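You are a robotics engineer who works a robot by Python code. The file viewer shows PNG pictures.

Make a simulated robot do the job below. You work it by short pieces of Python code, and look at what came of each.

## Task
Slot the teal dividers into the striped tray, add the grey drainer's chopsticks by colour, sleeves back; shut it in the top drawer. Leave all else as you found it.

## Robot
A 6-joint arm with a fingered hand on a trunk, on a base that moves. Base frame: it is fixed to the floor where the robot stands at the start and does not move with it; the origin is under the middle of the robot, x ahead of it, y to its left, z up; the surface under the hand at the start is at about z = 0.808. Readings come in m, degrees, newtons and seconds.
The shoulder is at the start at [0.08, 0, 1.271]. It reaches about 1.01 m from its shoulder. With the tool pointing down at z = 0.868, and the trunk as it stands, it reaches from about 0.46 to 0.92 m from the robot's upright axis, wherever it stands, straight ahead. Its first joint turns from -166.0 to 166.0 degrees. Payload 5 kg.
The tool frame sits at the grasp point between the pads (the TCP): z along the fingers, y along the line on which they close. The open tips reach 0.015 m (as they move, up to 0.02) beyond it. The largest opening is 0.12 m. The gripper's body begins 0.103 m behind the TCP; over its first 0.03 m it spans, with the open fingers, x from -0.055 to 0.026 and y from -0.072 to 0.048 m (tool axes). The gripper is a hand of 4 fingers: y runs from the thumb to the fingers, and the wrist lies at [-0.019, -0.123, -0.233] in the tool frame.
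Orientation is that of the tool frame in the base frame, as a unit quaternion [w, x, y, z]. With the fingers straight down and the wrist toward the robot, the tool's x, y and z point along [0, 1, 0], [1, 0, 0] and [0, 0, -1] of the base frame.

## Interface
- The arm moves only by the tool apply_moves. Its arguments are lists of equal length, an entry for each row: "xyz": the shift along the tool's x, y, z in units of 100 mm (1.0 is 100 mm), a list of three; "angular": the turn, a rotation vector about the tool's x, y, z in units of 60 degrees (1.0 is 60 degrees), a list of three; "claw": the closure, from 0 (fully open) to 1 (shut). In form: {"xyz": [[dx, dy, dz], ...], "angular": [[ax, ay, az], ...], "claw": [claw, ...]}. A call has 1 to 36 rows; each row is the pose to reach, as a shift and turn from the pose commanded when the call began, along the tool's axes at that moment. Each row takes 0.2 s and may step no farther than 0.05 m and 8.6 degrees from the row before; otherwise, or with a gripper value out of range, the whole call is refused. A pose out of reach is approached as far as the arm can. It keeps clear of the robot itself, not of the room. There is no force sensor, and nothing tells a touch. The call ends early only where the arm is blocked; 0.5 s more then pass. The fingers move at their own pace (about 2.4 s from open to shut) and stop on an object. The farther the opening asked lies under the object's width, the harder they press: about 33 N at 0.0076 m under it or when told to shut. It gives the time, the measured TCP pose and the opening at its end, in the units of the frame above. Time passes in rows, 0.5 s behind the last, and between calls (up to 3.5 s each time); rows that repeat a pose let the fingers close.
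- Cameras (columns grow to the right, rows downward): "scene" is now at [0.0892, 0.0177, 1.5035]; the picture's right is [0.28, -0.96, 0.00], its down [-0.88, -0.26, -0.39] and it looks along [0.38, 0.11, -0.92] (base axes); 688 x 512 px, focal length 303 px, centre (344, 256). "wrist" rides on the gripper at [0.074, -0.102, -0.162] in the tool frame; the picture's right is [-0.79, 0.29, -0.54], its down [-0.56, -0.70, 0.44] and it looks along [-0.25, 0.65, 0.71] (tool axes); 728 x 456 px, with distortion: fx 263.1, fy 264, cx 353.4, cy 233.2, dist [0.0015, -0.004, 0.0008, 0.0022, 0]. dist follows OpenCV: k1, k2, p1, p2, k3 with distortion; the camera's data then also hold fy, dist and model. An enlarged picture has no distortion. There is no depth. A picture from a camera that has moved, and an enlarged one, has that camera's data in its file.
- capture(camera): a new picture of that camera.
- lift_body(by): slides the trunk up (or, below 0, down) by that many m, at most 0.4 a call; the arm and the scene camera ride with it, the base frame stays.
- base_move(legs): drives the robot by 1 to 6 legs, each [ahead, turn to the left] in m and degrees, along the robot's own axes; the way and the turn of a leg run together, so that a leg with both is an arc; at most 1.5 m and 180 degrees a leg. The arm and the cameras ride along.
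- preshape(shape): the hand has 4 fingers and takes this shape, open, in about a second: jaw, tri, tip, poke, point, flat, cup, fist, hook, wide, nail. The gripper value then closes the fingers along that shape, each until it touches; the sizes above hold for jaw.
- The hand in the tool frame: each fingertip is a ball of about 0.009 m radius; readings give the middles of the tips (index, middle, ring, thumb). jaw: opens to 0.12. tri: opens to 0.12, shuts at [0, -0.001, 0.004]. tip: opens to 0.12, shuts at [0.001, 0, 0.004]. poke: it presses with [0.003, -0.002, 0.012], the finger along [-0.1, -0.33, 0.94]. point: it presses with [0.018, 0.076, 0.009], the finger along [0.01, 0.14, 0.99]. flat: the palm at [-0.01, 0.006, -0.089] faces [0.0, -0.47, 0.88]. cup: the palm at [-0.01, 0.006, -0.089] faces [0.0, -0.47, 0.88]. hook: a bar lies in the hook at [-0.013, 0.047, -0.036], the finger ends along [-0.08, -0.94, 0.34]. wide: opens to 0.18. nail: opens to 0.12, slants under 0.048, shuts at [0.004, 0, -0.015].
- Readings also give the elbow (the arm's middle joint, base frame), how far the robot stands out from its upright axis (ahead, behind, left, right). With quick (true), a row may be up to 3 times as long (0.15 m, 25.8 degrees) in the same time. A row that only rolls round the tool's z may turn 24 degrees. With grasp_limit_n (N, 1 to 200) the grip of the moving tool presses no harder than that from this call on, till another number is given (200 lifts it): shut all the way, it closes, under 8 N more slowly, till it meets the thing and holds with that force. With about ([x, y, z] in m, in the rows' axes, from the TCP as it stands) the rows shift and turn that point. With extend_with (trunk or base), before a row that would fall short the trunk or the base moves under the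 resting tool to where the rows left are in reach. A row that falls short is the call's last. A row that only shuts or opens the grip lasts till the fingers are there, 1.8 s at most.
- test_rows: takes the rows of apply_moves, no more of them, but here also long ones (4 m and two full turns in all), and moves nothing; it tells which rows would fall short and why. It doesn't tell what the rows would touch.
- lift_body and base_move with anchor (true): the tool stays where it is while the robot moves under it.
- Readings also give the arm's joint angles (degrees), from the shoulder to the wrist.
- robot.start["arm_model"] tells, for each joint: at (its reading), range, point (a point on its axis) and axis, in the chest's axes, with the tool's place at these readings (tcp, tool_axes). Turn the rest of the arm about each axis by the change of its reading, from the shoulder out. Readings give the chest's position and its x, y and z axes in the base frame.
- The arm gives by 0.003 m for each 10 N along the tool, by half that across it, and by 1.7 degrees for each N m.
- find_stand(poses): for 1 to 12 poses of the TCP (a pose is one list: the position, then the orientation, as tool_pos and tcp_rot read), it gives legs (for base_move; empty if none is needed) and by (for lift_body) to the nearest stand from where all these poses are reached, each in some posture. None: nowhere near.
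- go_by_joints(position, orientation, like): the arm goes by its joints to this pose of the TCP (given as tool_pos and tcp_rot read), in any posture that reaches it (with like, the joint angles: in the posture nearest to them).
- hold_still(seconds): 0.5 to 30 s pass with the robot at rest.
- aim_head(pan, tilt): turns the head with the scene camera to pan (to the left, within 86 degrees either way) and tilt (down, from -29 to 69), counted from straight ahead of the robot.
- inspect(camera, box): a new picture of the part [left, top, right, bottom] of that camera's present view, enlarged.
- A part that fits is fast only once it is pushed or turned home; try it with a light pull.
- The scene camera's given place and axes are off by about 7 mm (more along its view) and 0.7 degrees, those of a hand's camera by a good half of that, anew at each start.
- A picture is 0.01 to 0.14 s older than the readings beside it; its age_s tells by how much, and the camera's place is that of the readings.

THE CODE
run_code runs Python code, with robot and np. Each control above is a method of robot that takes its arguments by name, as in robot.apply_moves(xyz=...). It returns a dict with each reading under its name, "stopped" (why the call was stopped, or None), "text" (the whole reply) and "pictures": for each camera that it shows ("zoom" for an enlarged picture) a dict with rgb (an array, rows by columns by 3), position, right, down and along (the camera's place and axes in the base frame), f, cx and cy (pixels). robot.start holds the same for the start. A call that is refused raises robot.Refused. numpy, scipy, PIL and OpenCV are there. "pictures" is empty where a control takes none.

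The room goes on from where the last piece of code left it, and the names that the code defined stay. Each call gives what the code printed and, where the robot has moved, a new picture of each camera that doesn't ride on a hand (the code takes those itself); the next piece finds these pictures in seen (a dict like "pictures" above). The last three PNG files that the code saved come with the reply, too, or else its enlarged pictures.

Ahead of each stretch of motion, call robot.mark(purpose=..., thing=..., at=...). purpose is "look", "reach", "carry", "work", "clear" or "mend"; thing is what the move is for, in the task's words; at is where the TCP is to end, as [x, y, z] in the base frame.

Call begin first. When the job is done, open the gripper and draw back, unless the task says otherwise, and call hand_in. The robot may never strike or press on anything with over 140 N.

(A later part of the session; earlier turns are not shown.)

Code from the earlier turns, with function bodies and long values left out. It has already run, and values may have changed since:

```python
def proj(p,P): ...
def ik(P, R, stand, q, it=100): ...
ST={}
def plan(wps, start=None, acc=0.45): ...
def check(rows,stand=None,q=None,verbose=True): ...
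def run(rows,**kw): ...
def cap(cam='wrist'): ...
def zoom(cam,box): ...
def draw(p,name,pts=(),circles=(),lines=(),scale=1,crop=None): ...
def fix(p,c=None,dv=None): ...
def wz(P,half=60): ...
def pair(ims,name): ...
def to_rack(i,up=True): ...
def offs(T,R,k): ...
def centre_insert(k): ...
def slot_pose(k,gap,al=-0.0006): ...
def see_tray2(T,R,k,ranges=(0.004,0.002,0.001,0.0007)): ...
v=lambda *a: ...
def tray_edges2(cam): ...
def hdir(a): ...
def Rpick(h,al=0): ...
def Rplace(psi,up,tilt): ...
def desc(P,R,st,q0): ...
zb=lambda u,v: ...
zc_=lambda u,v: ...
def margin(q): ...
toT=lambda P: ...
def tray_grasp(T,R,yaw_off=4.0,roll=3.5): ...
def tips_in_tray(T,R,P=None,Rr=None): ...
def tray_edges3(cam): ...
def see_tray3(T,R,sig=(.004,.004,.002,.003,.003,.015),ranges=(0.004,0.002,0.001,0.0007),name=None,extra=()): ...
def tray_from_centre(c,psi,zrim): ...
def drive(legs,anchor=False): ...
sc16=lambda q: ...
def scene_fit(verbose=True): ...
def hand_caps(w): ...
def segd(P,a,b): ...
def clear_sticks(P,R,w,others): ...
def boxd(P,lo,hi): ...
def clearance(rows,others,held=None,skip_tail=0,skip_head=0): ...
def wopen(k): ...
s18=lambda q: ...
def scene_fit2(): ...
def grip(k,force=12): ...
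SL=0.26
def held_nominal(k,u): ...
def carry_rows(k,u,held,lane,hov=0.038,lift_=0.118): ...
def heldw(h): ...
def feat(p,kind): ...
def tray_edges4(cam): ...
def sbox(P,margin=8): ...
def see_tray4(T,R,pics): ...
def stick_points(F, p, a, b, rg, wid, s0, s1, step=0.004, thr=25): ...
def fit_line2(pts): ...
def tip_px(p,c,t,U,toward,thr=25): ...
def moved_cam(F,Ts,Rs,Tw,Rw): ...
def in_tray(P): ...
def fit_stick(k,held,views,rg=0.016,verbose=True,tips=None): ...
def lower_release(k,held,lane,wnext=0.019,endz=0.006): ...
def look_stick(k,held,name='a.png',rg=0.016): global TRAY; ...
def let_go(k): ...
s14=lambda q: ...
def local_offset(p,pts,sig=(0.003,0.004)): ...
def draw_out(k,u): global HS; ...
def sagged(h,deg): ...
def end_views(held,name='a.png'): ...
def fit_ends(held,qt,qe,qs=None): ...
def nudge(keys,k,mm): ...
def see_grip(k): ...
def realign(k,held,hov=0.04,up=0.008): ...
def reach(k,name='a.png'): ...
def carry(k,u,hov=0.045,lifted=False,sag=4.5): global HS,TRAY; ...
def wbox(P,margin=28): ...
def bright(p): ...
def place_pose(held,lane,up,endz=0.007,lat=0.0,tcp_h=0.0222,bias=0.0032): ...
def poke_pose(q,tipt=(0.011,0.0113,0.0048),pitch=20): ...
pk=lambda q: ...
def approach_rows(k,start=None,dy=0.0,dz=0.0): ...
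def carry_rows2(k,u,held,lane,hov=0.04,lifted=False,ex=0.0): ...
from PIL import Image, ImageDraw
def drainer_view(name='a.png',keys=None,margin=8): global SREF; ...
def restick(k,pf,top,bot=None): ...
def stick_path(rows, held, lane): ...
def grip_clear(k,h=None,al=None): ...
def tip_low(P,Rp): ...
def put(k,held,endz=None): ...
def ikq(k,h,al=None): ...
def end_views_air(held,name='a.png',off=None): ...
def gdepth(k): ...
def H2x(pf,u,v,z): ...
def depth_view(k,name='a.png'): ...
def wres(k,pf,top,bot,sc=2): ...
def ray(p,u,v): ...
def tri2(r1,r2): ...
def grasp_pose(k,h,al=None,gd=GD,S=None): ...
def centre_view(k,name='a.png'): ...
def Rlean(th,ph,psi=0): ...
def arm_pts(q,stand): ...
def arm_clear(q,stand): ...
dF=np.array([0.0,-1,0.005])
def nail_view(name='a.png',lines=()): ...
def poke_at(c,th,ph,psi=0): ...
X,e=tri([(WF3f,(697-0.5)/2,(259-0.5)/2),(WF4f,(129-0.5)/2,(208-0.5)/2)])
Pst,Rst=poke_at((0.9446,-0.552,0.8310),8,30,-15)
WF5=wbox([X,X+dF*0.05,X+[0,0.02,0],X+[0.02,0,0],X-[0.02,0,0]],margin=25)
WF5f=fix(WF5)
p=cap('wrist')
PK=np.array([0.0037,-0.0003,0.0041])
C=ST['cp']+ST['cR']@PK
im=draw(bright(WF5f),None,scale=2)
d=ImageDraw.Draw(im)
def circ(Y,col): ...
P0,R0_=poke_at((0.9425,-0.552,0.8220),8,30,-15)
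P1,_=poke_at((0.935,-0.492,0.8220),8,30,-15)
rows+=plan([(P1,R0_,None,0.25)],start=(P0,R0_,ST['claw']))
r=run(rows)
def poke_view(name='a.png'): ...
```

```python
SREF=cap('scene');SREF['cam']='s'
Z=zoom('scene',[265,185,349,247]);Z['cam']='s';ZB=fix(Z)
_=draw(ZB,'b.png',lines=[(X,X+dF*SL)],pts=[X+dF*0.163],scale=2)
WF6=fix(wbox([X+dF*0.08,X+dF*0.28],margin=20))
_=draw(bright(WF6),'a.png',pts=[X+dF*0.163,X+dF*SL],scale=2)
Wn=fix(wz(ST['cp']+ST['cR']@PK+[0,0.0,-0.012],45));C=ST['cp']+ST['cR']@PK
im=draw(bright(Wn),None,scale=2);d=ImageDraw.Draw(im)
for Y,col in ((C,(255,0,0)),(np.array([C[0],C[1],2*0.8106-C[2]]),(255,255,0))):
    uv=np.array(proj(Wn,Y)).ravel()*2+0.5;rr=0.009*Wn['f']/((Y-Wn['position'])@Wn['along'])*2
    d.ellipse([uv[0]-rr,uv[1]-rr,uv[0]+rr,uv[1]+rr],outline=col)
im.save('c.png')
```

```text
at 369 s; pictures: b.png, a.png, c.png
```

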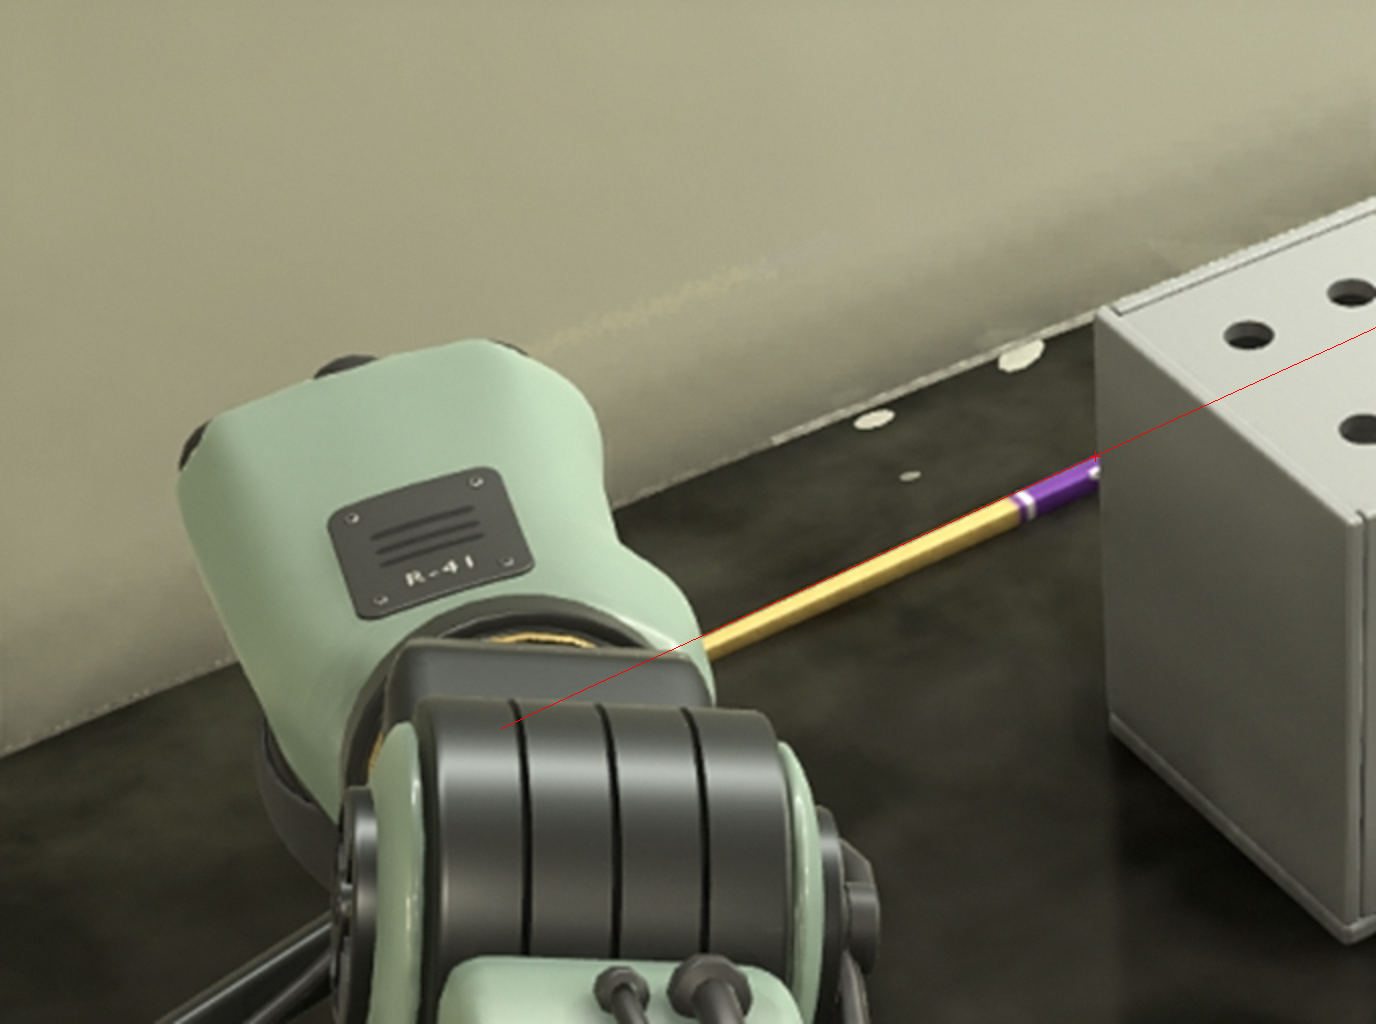

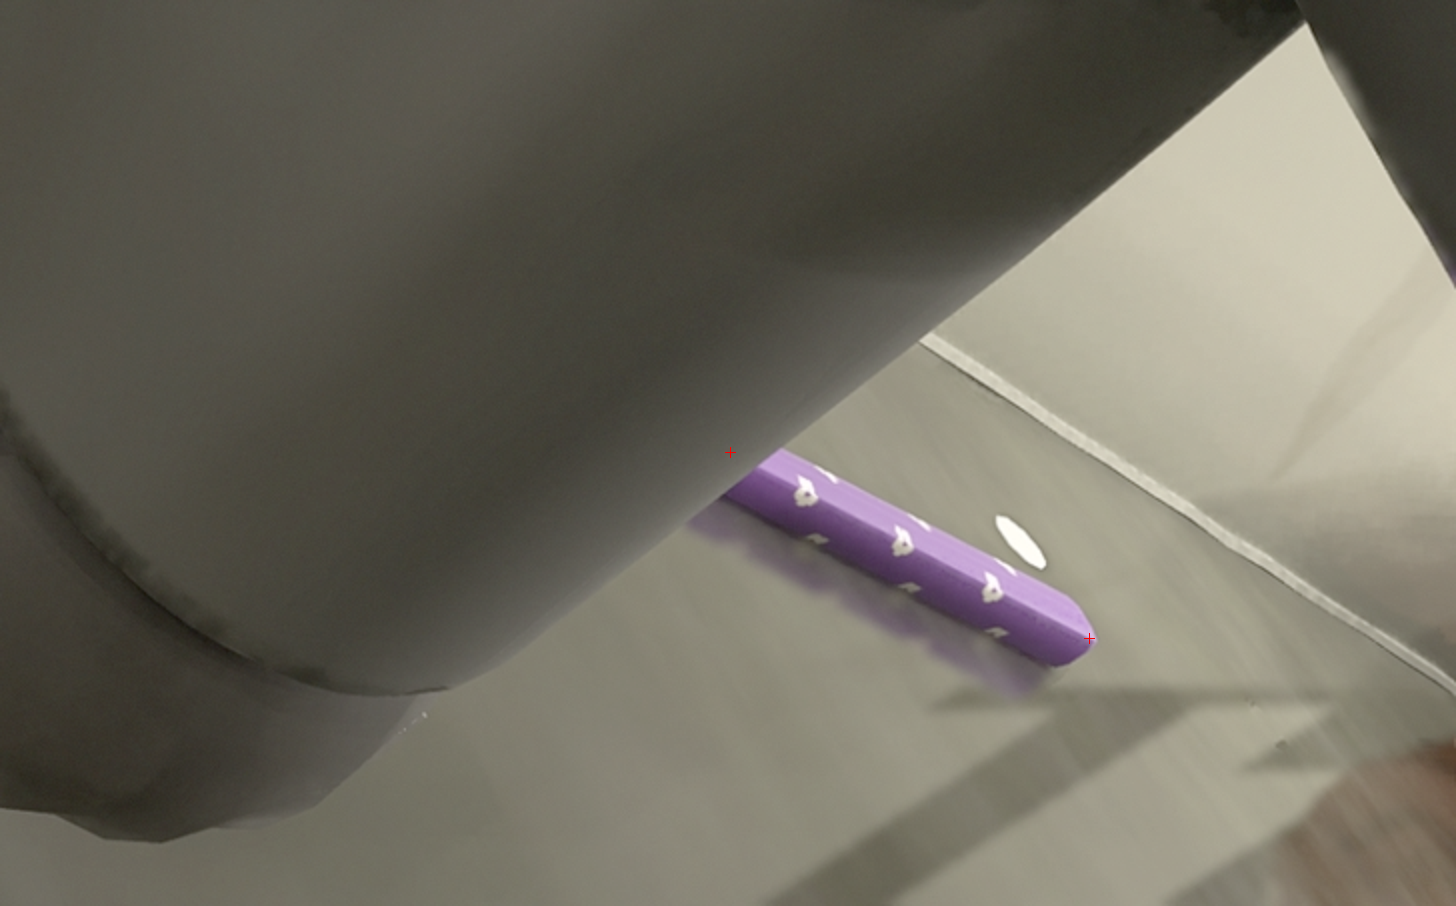

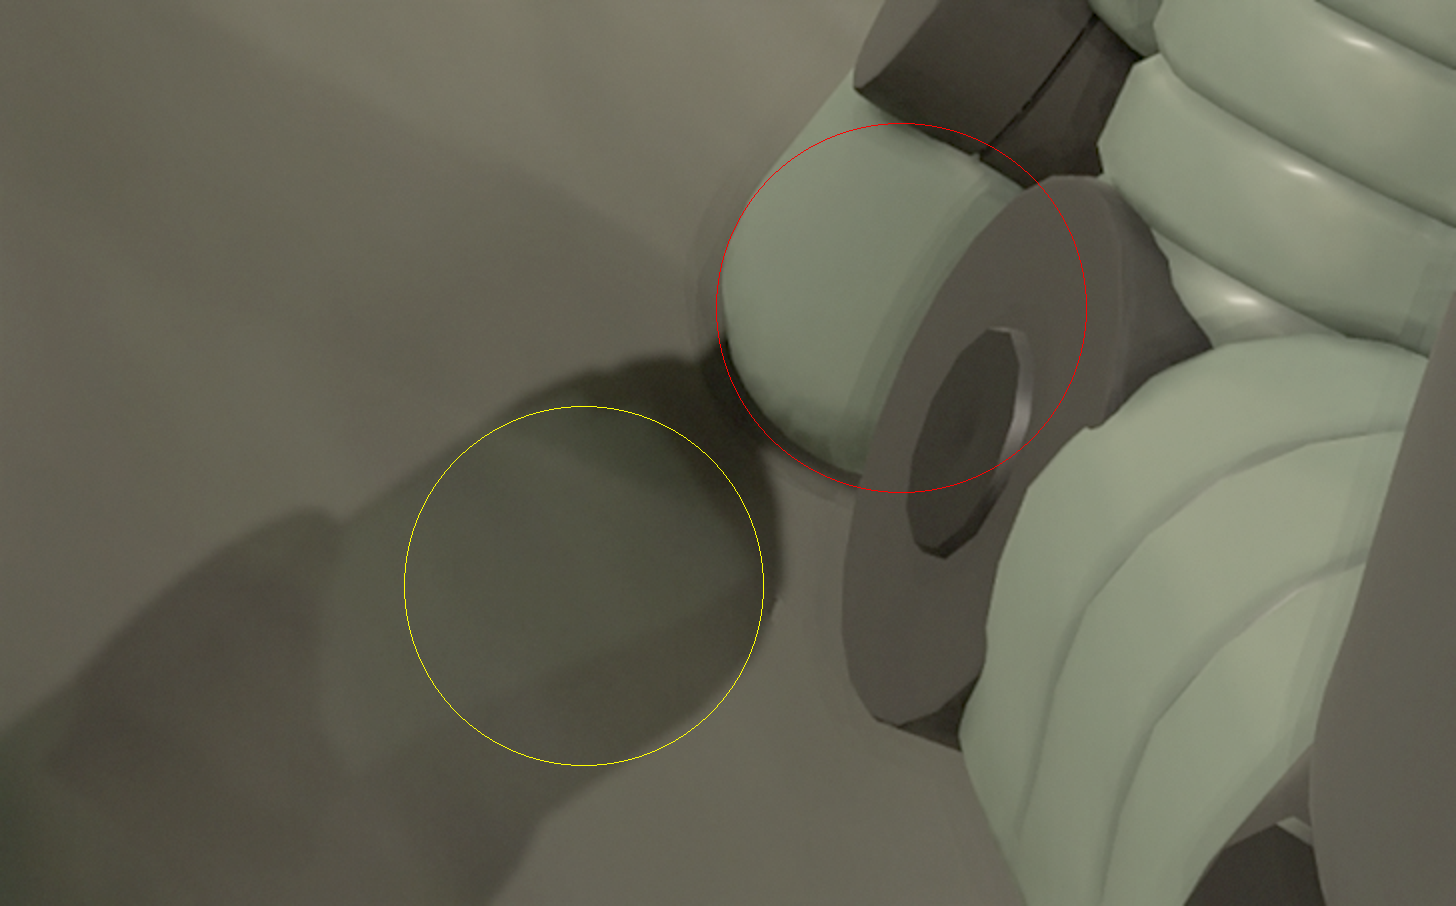

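```python
e6=H2x(WF6,1075,633,0.8138);m6=H2x(WF6,752,472,0.8136);print('wrist',e6,m6)
print('scene',H2x(ZB,708,647,0.8105),H2x(ZB,1022,506,0.811),'drainer corner',H2x(ZB,1112,724,0.808))
Pst,Rst=poke_at((0.9415,-0.558,0.8305),8,30,-15)
c=ST['cp'].copy()
rows=plan([(c+[0.001,-0.004,0.010],Rst,None,0.3),(Pst+[0,0.02,0.004],Rst,None,0.6),(Pst,Rst,None,0.3)]);check(rows)
robot.mark(purpose='mend',thing='fallen purple chopstick',at=list(Pst))
r=run(rows);print(r['fingertips'])
def refl_view(name='a.png',zc=0.8106,half=62,off=(0,0.02,-0.012)):
    C=ST['cp']+ST['cR']@PK;Wn=fix(wz(C+off,half))
    im=draw(bright(Wn),None,scale=2);d=ImageDraw.Draw(im)
    for Y,col in ((C,(255,0,0)),(np.array([C[0],C[1],2*zc-C[2]]),(255,255,0))):
        uv=np.array(proj(Wn,Y)).ravel()*2+0.5;rr=0.009*Wn['f']/((Y-Wn['position'])@Wn['along'])*2
        d.ellipse([uv[0]-rr,uv[1]-rr,uv[0]+rr,uv[1]+rr],outline=col)
    im.save(name);print('ball',C);return Wn
Wn=refl_view()
WF7=fix(wbox([X+dF*0.08,X+dF*0.27],margin=20));_=draw(bright(WF7),'b.png',scale=2)
```

```text
wrist [ 0.9434 -0.7726  0.8138] [ 0.9421 -0.6845  0.8136]
scene [ 0.9429 -0.576   0.8105] [ 0.9417 -0.6624  0.811 ] drainer corner [ 0.8671 -0.6333  0.808 ]
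rows 5 maxerr 0.0000 maxstep [1. 3. 0. 7. 5. 3. 5.] min [  0.  44.   0.  32.  12. -30. -39.] max [  5.  54.   0.  52.  29. -22. -21.] end [  5.  54.   0.  32.  29. -22. -39.]
t 370.5 pos [0.941, -0.5585, 0.8318] err mm [ 2.3  2.  -2.8] rot err [0.43 0.17 0.11] w 0.0 q [4.7, 54.9, 0.0, 30.3, 29.1, -20.9, -39.0] stopped None
[[0.0046, -0.0007, 0.0036], [-0.0114, -0.0042, -0.0566], [-0.0336, -0.0079, -0.0655], [0.0079, -0.0042, -0.049]]
ball [ 0.9415 -0.558   0.8305]
at 370 s; pictures: scene, a.png, b.png
```

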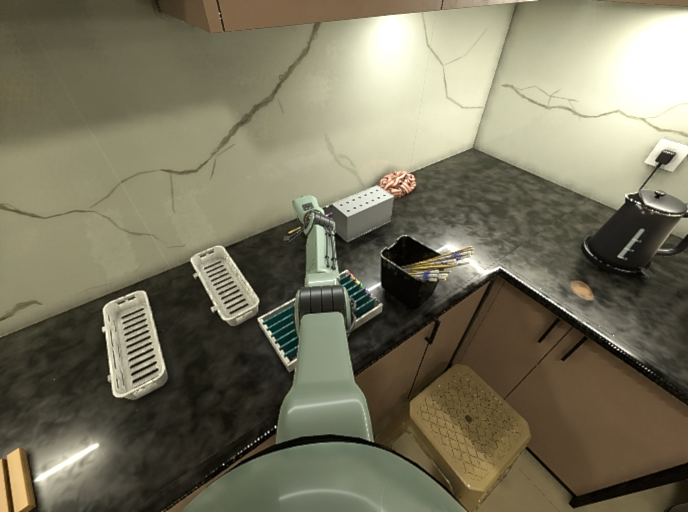

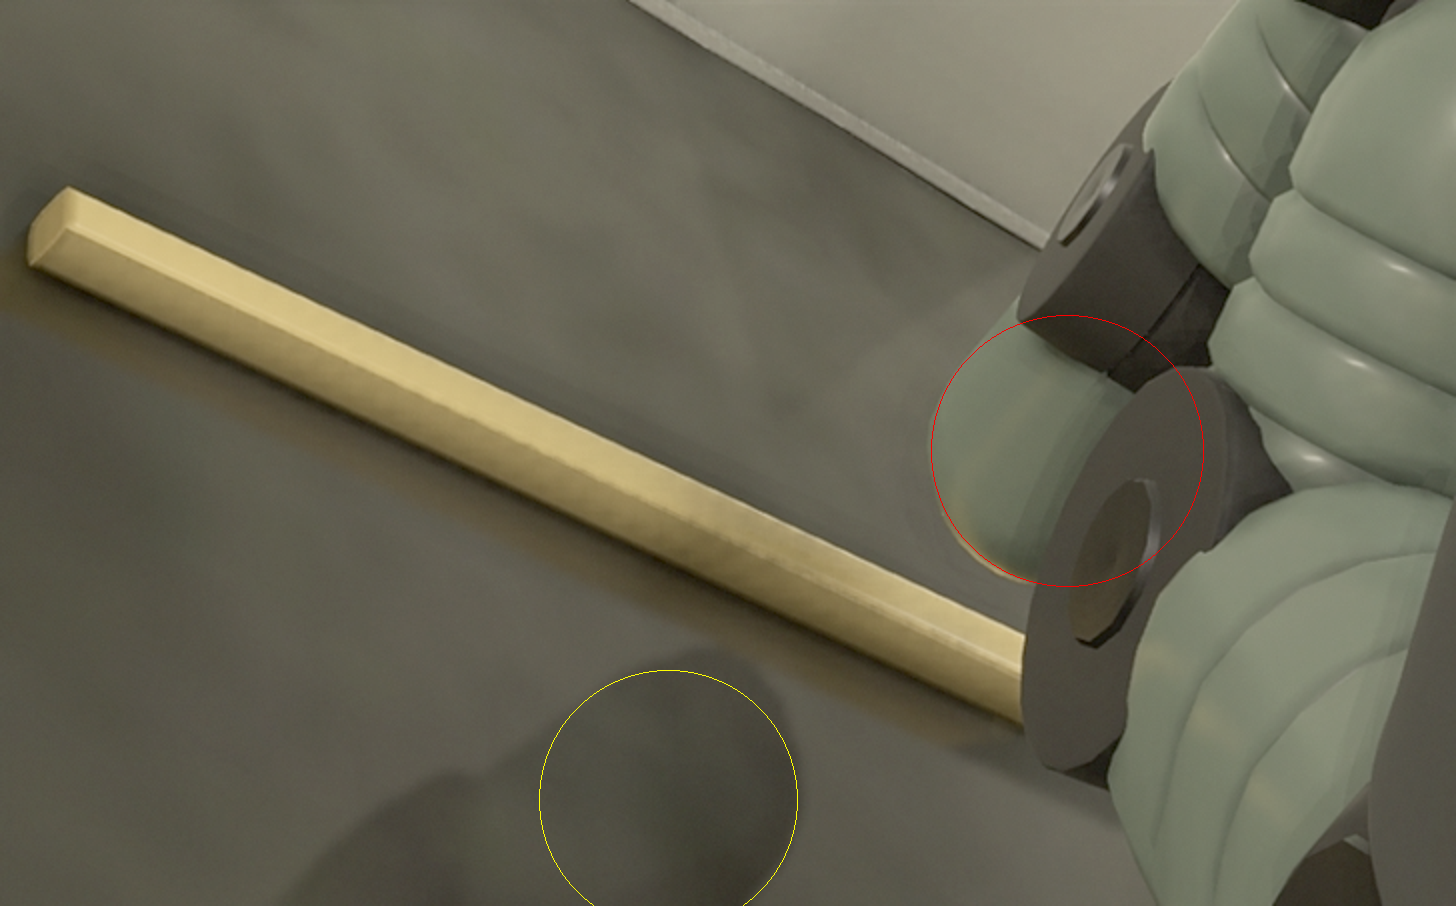

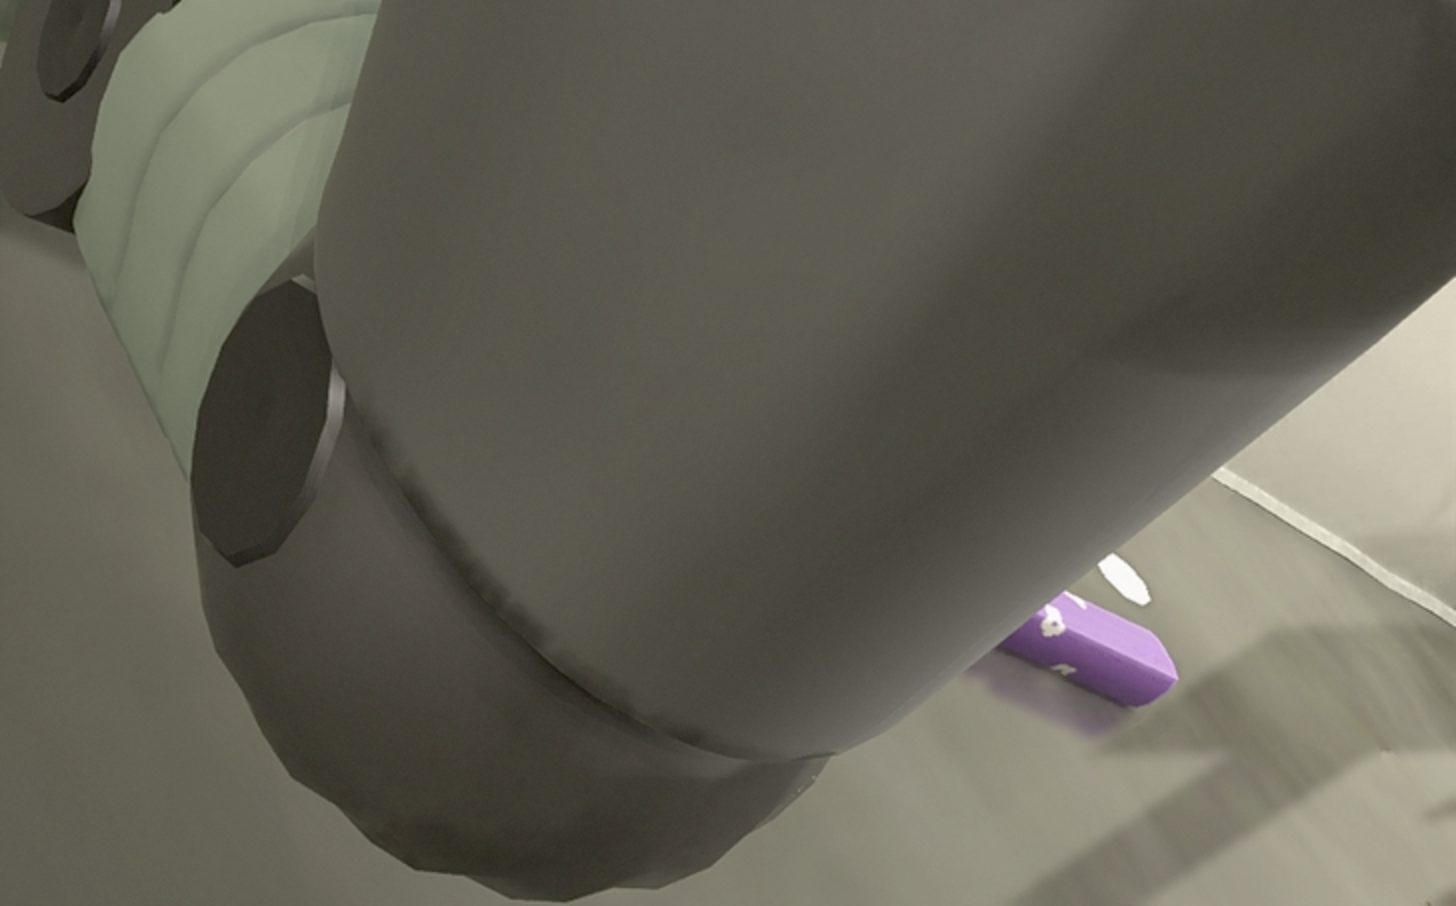

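```python
ta=H2x(Wn,50,227,0.8128);tm=H2x(Wn,1020,678,0.8132);te=H2x(WF7,1157,672,0.8140);print(ta,tm,te)
for cy,th,ph,psi in ((-0.558,8,30,-15),(-0.45,8,30,-15),(-0.40,8,30,-15),(-0.36,8,30,-15)):
    P,R=poke_at((0.9425,cy,0.822),th,ph,psi);q,e=ik(P,R,ST['stand'],ST['q']);print(cy,e,q.round(0),arm_clear(q,ST['stand']),'cam',(P+R@[0.074,-0.102,-0.162]).round(3))
```

```text
[ 0.9405 -0.4922  0.8128] [ 0.9406 -0.5707  0.8132] [ 0.9407 -0.7652  0.814 ]
-0.558 6.254814129312363e-06 [  5.  55.   0.  28.  32. -19. -42.] ('drainer', 0.114) cam [ 0.807 -0.426  0.905]
-0.45 5.277464852422806e-06 [ -3.  41.   0.  56.   5. -30. -13.] ('tray', 0.112) cam [ 0.807 -0.318  0.905]
-0.4 2.412776822440059e-07 [ -8.  37.   0.  63.  -2. -33.  -5.] ('tray', 0.099) cam [ 0.807 -0.268  0.905]
-0.36 1.764732069823711e-06 [-11.  35.   0.  67.  -8. -35.   1.] ('basket', 0.092) cam [ 0.807 -0.228  0.905]
at 370 s; pictures: none, as the robot has not moved
```

```python
P0,R0_=poke_at((0.9405,-0.558,0.8224),8,30,-15)
P1,_=poke_at((0.9408,-0.438,0.8228),8,30,-15)
robot.mark(purpose='work',thing='fallen purple chopstick',at=list(P1))
rows=plan([(P0+[0,0,0.004],R0_,None,0.1),(P0,R0_,None,0.06)])
rows+=plan([(P1,R0_,None,0.22)],start=(P0,R0_,ST['claw']))
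check(rows);r=run(rows);print(r['fingertips'])
Wn=refl_view(half=70)
SREF=cap('scene');SREF['cam']='s'
Z=zoom('scene',[255,185,349,255]);Z['cam']='s';ZB=fix(Z);_=draw(ZB,'b.png',scale=2)
```

```text
rows 15 maxerr 0.0000 maxstep [1. 2. 0. 4. 4. 2. 4.] min [ -4.  40.   0.  30.   3. -31. -41.] max [  5.  55.   0.  59.  31. -20. -11.] end [ -4.  40.   0.  59.   3. -31. -11.]
t 374.0 pos [0.9384, -0.4385, 0.8243] err mm [ 0.4  2.  -2.6] rot err [0.43 0.17 0.11] w 0.0 q [-4.4, 39.9, 0.0, 58.6, 3.2, -31.4, -10.7] stopped None
[[0.0048, -0.0004, 0.0021], [-0.0114, -0.0042, -0.0566], [-0.0336, -0.0079, -0.0655], [0.0079, -0.0042, -0.049]]
ball [ 0.9408 -0.438   0.8228]
at 374 s; pictures: scene, a.png, b.png
```

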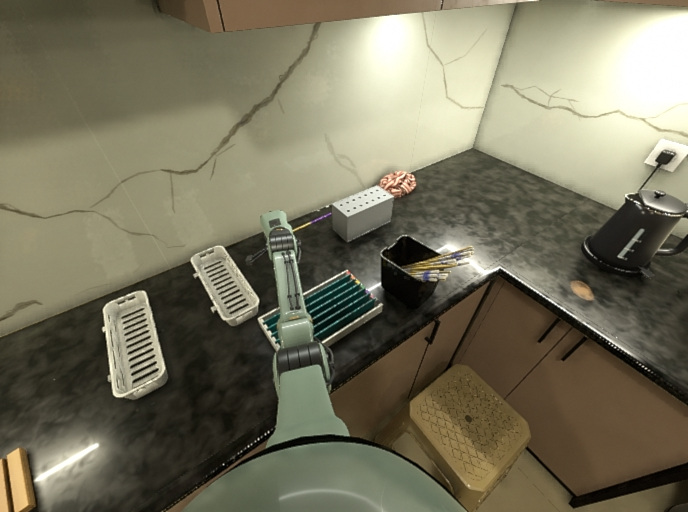

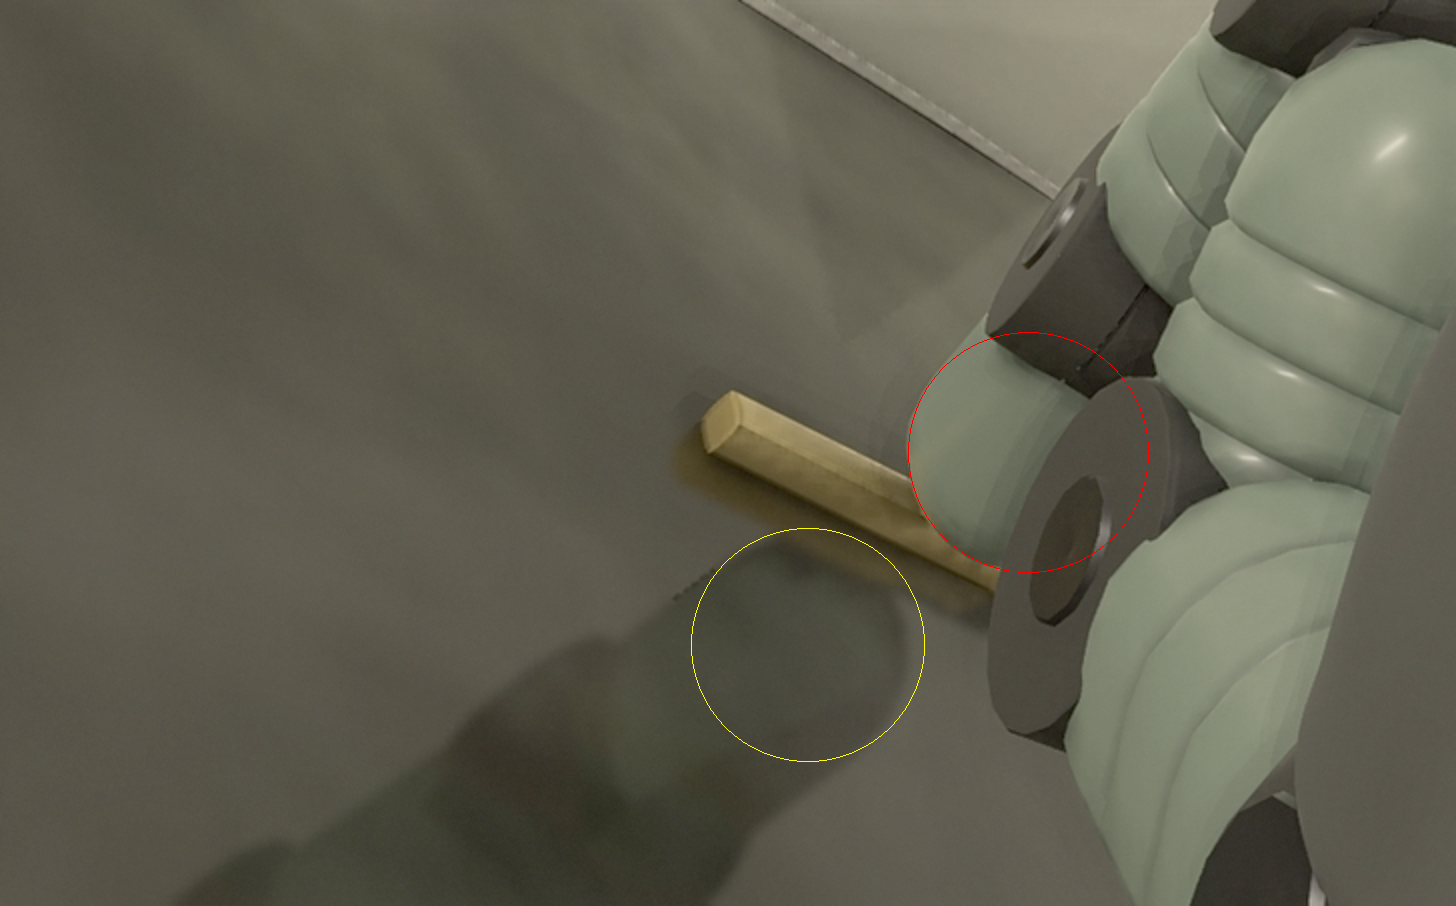

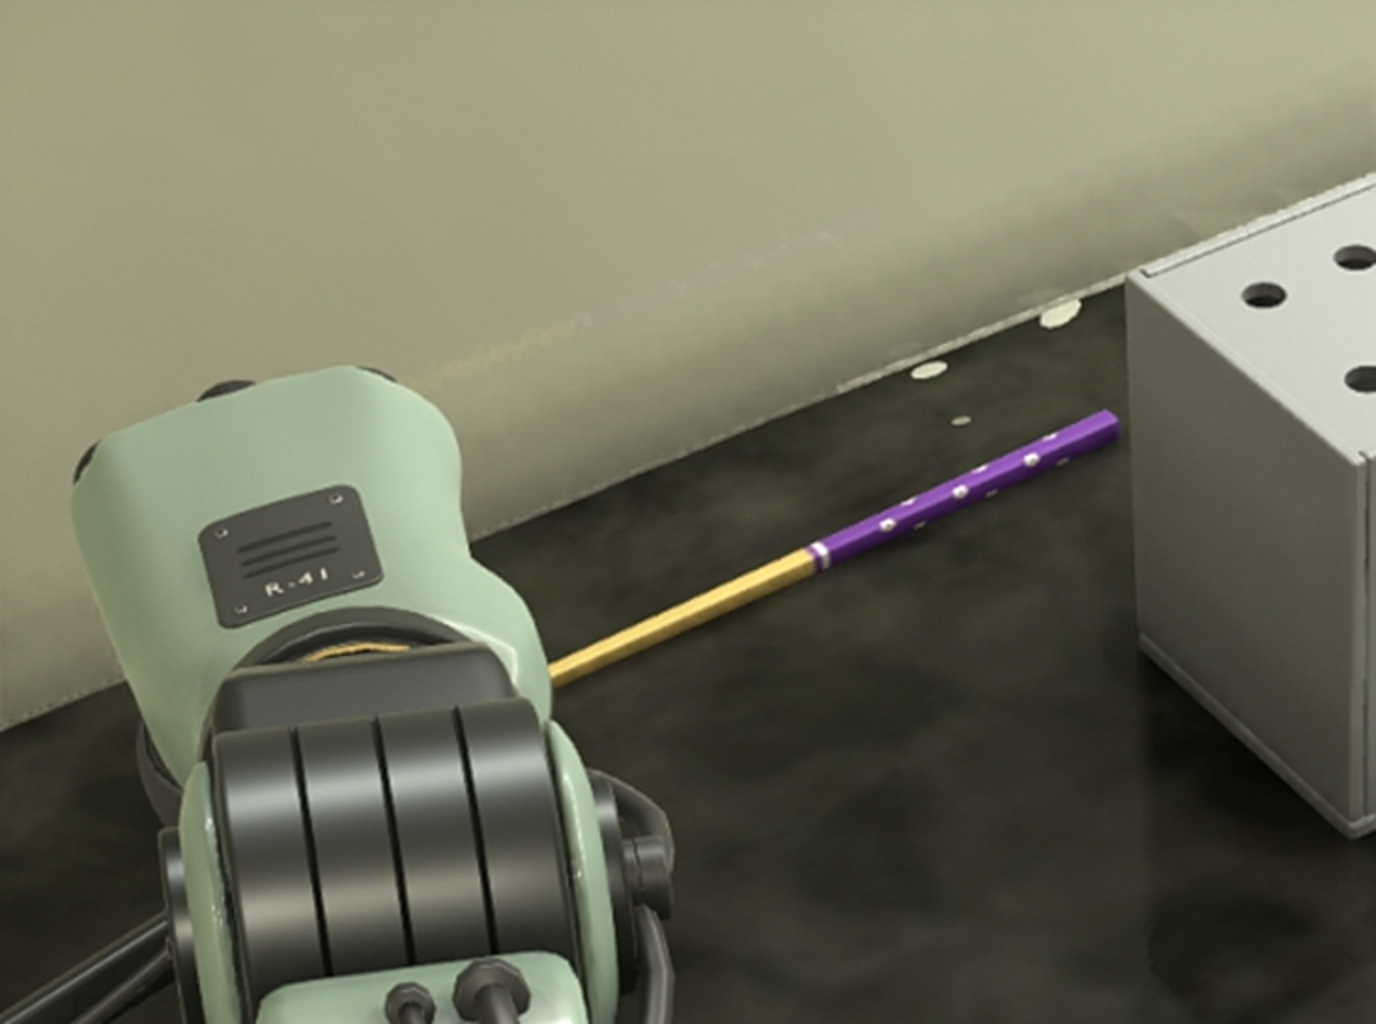

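```python
ta=H2x(Wn,722,422,0.8121);s1=H2x(ZB,552,677,0.8105);s2=H2x(ZB,1112,424,0.8115);print(ta,s1,s2)
dS=(s2-s1)/np.linalg.norm(s2-s1);print(dS)
xl=lambda y: ta[0]+dS[0]/dS[1]*(y-ta[1])*0.7
c=ST['cp'].copy()
P0,R0_=poke_at((xl(-0.535),-0.535,0.8230),8,30,-15)
P1,_=poke_at((xl(-0.39),-0.39,0.8225),8,30,-15);print(P0,P1)
assert abs(xl(-0.535)-0.9405)<0.004
robot.mark(purpose='work',thing='fallen purple chopstick',at=list(P1))
rows=plan([(c+[0,-0.002,0.009],R0_,None,0.25),(P0+[0,0.015,0.011],R0_,None,0.6),(P0+[0,0,0.005],R0_,None,0.2),(P0,R0_,None,0.06)])
rows+=plan([(P1,R0_,None,0.25)],start=(P0,R0_,ST['claw']))
check(rows);r=run(rows);print(r['fingertips'])
Wn=refl_view(half=80)
SREF=cap('scene');SREF['cam']='s'
Z=zoom('scene',[235,195,329,265]);Z['cam']='s';ZB=fix(Z);_=draw(ZB,'b.png',scale=2)
```

```text
[ 0.9422 -0.4168  0.8121] [ 0.9431 -0.5096  0.8105] [ 0.9414 -0.6789  0.8115]
[-0.0101 -0.9999  0.0059]
[ 0.9386 -0.5375  0.8271] [ 0.9396 -0.3925  0.8266]
rows 21 maxerr 0.0000 maxstep [2. 3. 0. 5. 5. 2. 5.] min [ -8.  37.   0.  39.  -4. -34. -32.] max [  3.  50.   0.  64.  22. -23.  -3.] end [ -8.  37.   0.  64.  -4. -34.  -3.]
t 378.6 pos [0.9405, -0.3894, 0.8235] err mm [ 0.9  3.1 -3.1] rot err [0.43 0.17 0.11] w 0.0 q [-8.7, 36.9, 0.0, 63.8, -4.2, -33.7, -2.8] stopped None
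[[0.0038, 0.001, 0.004], [-0.0114, -0.0042, -0.0566], [-0.0336, -0.0079, -0.0655], [0.0079, -0.0042, -0.049]]
ball [ 0.9423 -0.39    0.8225]
at 379 s; pictures: scene, a.png, b.png
```

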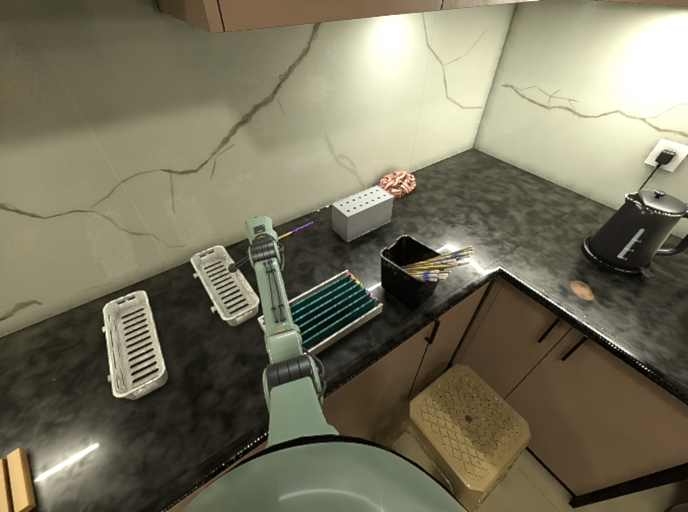

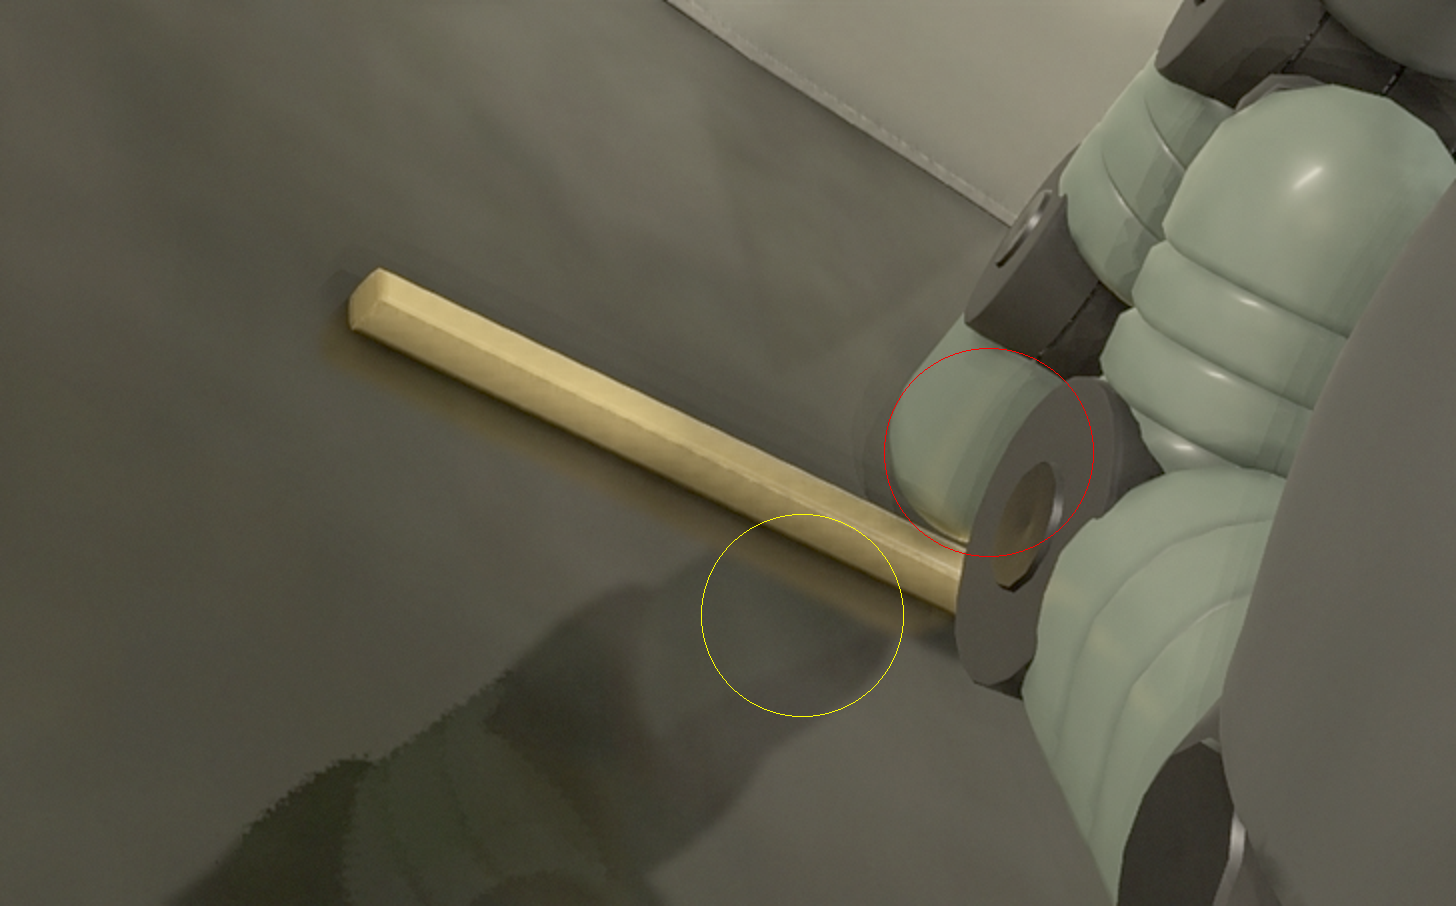

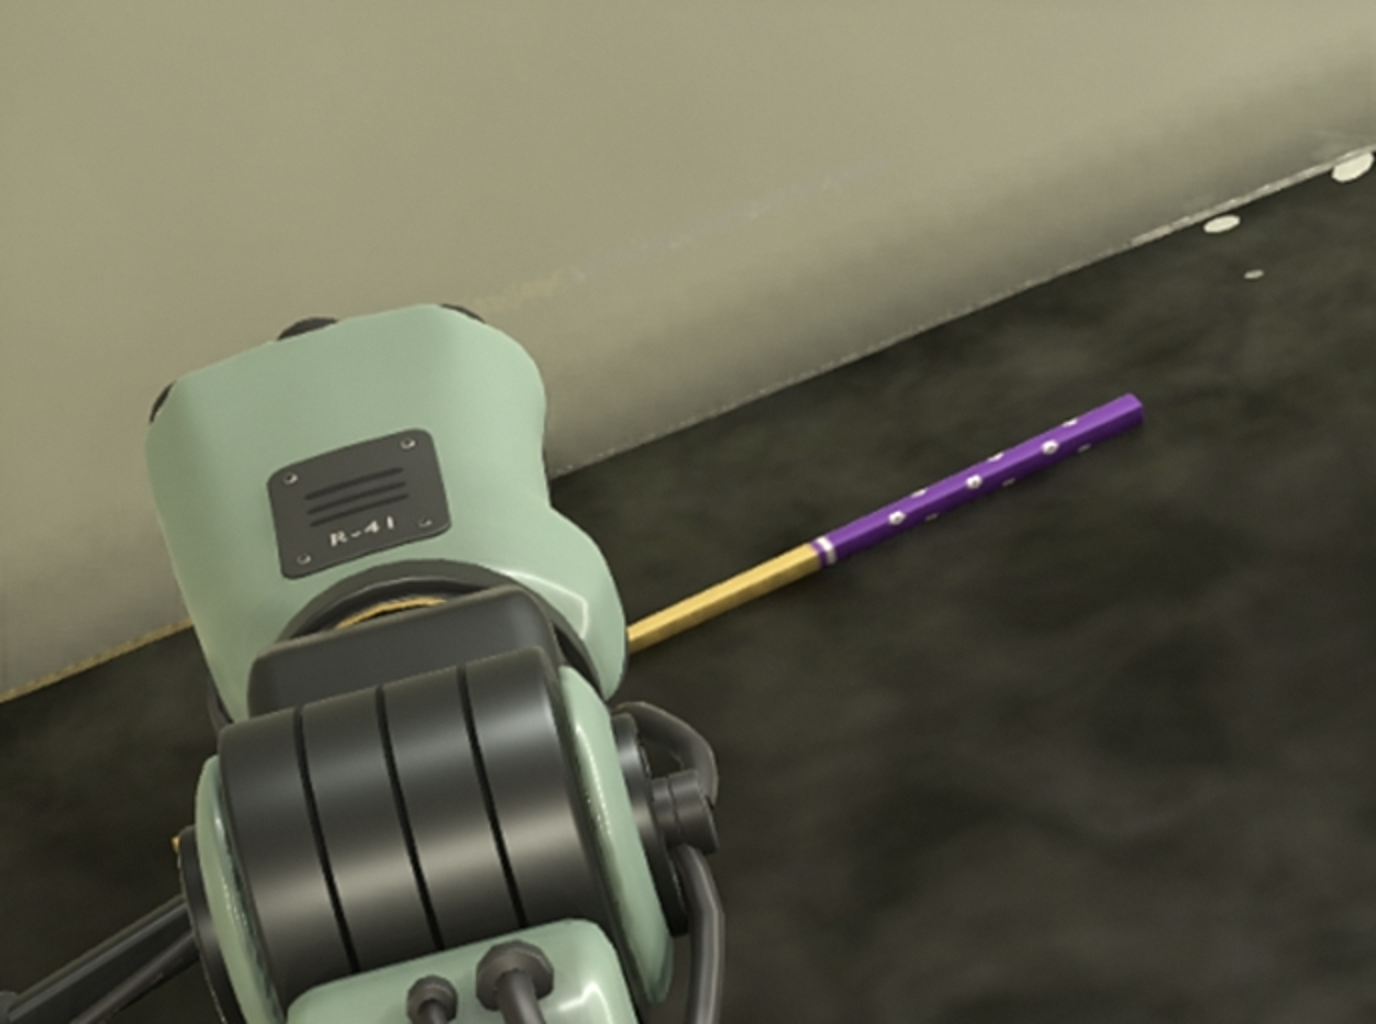

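```python
ta=H2x(Wn,366,299,0.8121);s1=H2x(ZB,630,640,0.8105);s2=H2x(ZB,1137,409,0.8115);print(ta,s1,s2)
c=ST['cp'].copy();yp=ta[1]-0.158
P0,R0_=poke_at((0.961,yp,0.8218),8,30,-15)
P1,R1_=poke_at((0.845,yp+0.004,0.8212),4,26,-15)
rows=plan([(c+[0.001,-0.003,0.010],R0_,None,0.25),(P0+[-0.002,0.015,0.012],R0_,None,0.6),(P0+[0,0,0.003],R0_,None,0.2),(P0+[-0.004,0,0],R0_,None,0.12),(P1,R1_,None,0.3)])
Q,e=check(rows);print([arm_clear(q,ST['stand']) for q in Q[::4]],arm_clear(Q[-1],ST['stand']))
print(np.array([p+R_@PK for p,R_,c_ in rows]).round(4))
```

```text
[ 0.9374 -0.3323  0.8121] [ 0.9393 -0.4477  0.8105] [ 0.9381 -0.5925  0.8115]
rows 16 maxerr 0.0000 maxstep [2. 3. 0. 6. 4. 3. 4.] min [ -9.  32.   0.  42.  -4. -46. -24.] max [  5.  49.   0.  75.  18. -24.  -3.] end [  5.  32.   0.  75.  18. -46. -24.]
[('tray', 0.097), ('tray', 0.13), ('tray', 0.124), ('tray', 0.103), ('tray', 0.096)] ('tray', 0.096)
[[ 0.9432 -0.3927  0.8324]
 [ 0.9479 -0.4129  0.8333]
 [ 0.9531 -0.4401  0.8337]
 [ 0.9576 -0.4664  0.8338]
 [ 0.9595 -0.479   0.8331]
 [ 0.9606 -0.4871  0.8289]
 [ 0.9598 -0.4903  0.8231]
 [ 0.9526 -0.4903  0.8217]
 [ 0.9388 -0.4901  0.8215]
 [ 0.9249 -0.4899  0.8214]
 [ 0.9111 -0.4894  0.8213]
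 [ 0.8972 -0.4889  0.8212]
 [ 0.8833 -0.4883  0.8212]
 [ 0.8695 -0.4876  0.8212]
 [ 0.8556 -0.4869  0.8212]
 [ 0.845  -0.4863  0.8212]]
at 379 s; pictures: none, as the robot has not moved
```

```python
robot.mark(purpose='work',thing='fallen purple chopstick',at=list(P1))
r=run(rows);print(r['fingertips'])
p=cap('wrist');Image.fromarray(bright(p)['rgb']).resize((1456,912)).save('a.png')
SREF=cap('scene');SREF['cam']='s'
Z=zoom('scene',[225,195,359,295]);Z['cam']='s';ZB=fix(Z);_=draw(ZB,'b.png',scale=2)
```

```text
t 382.2 pos [0.8421, -0.4877, 0.8216] err mm [-0.4  1.4 -3.6] rot err [ 0.46 -0.18 -0.24] w 0.0 q [5.2, 31.9, 0.0, 74.7, 18.4, -45.9, -23.2] stopped None
[[0.0036, -0.0003, 0.0028], [-0.0114, -0.0042, -0.0566], [-0.0336, -0.0079, -0.0655], [0.0079, -0.0042, -0.049]]
at 382 s; pictures: scene, a.png, b.png
```

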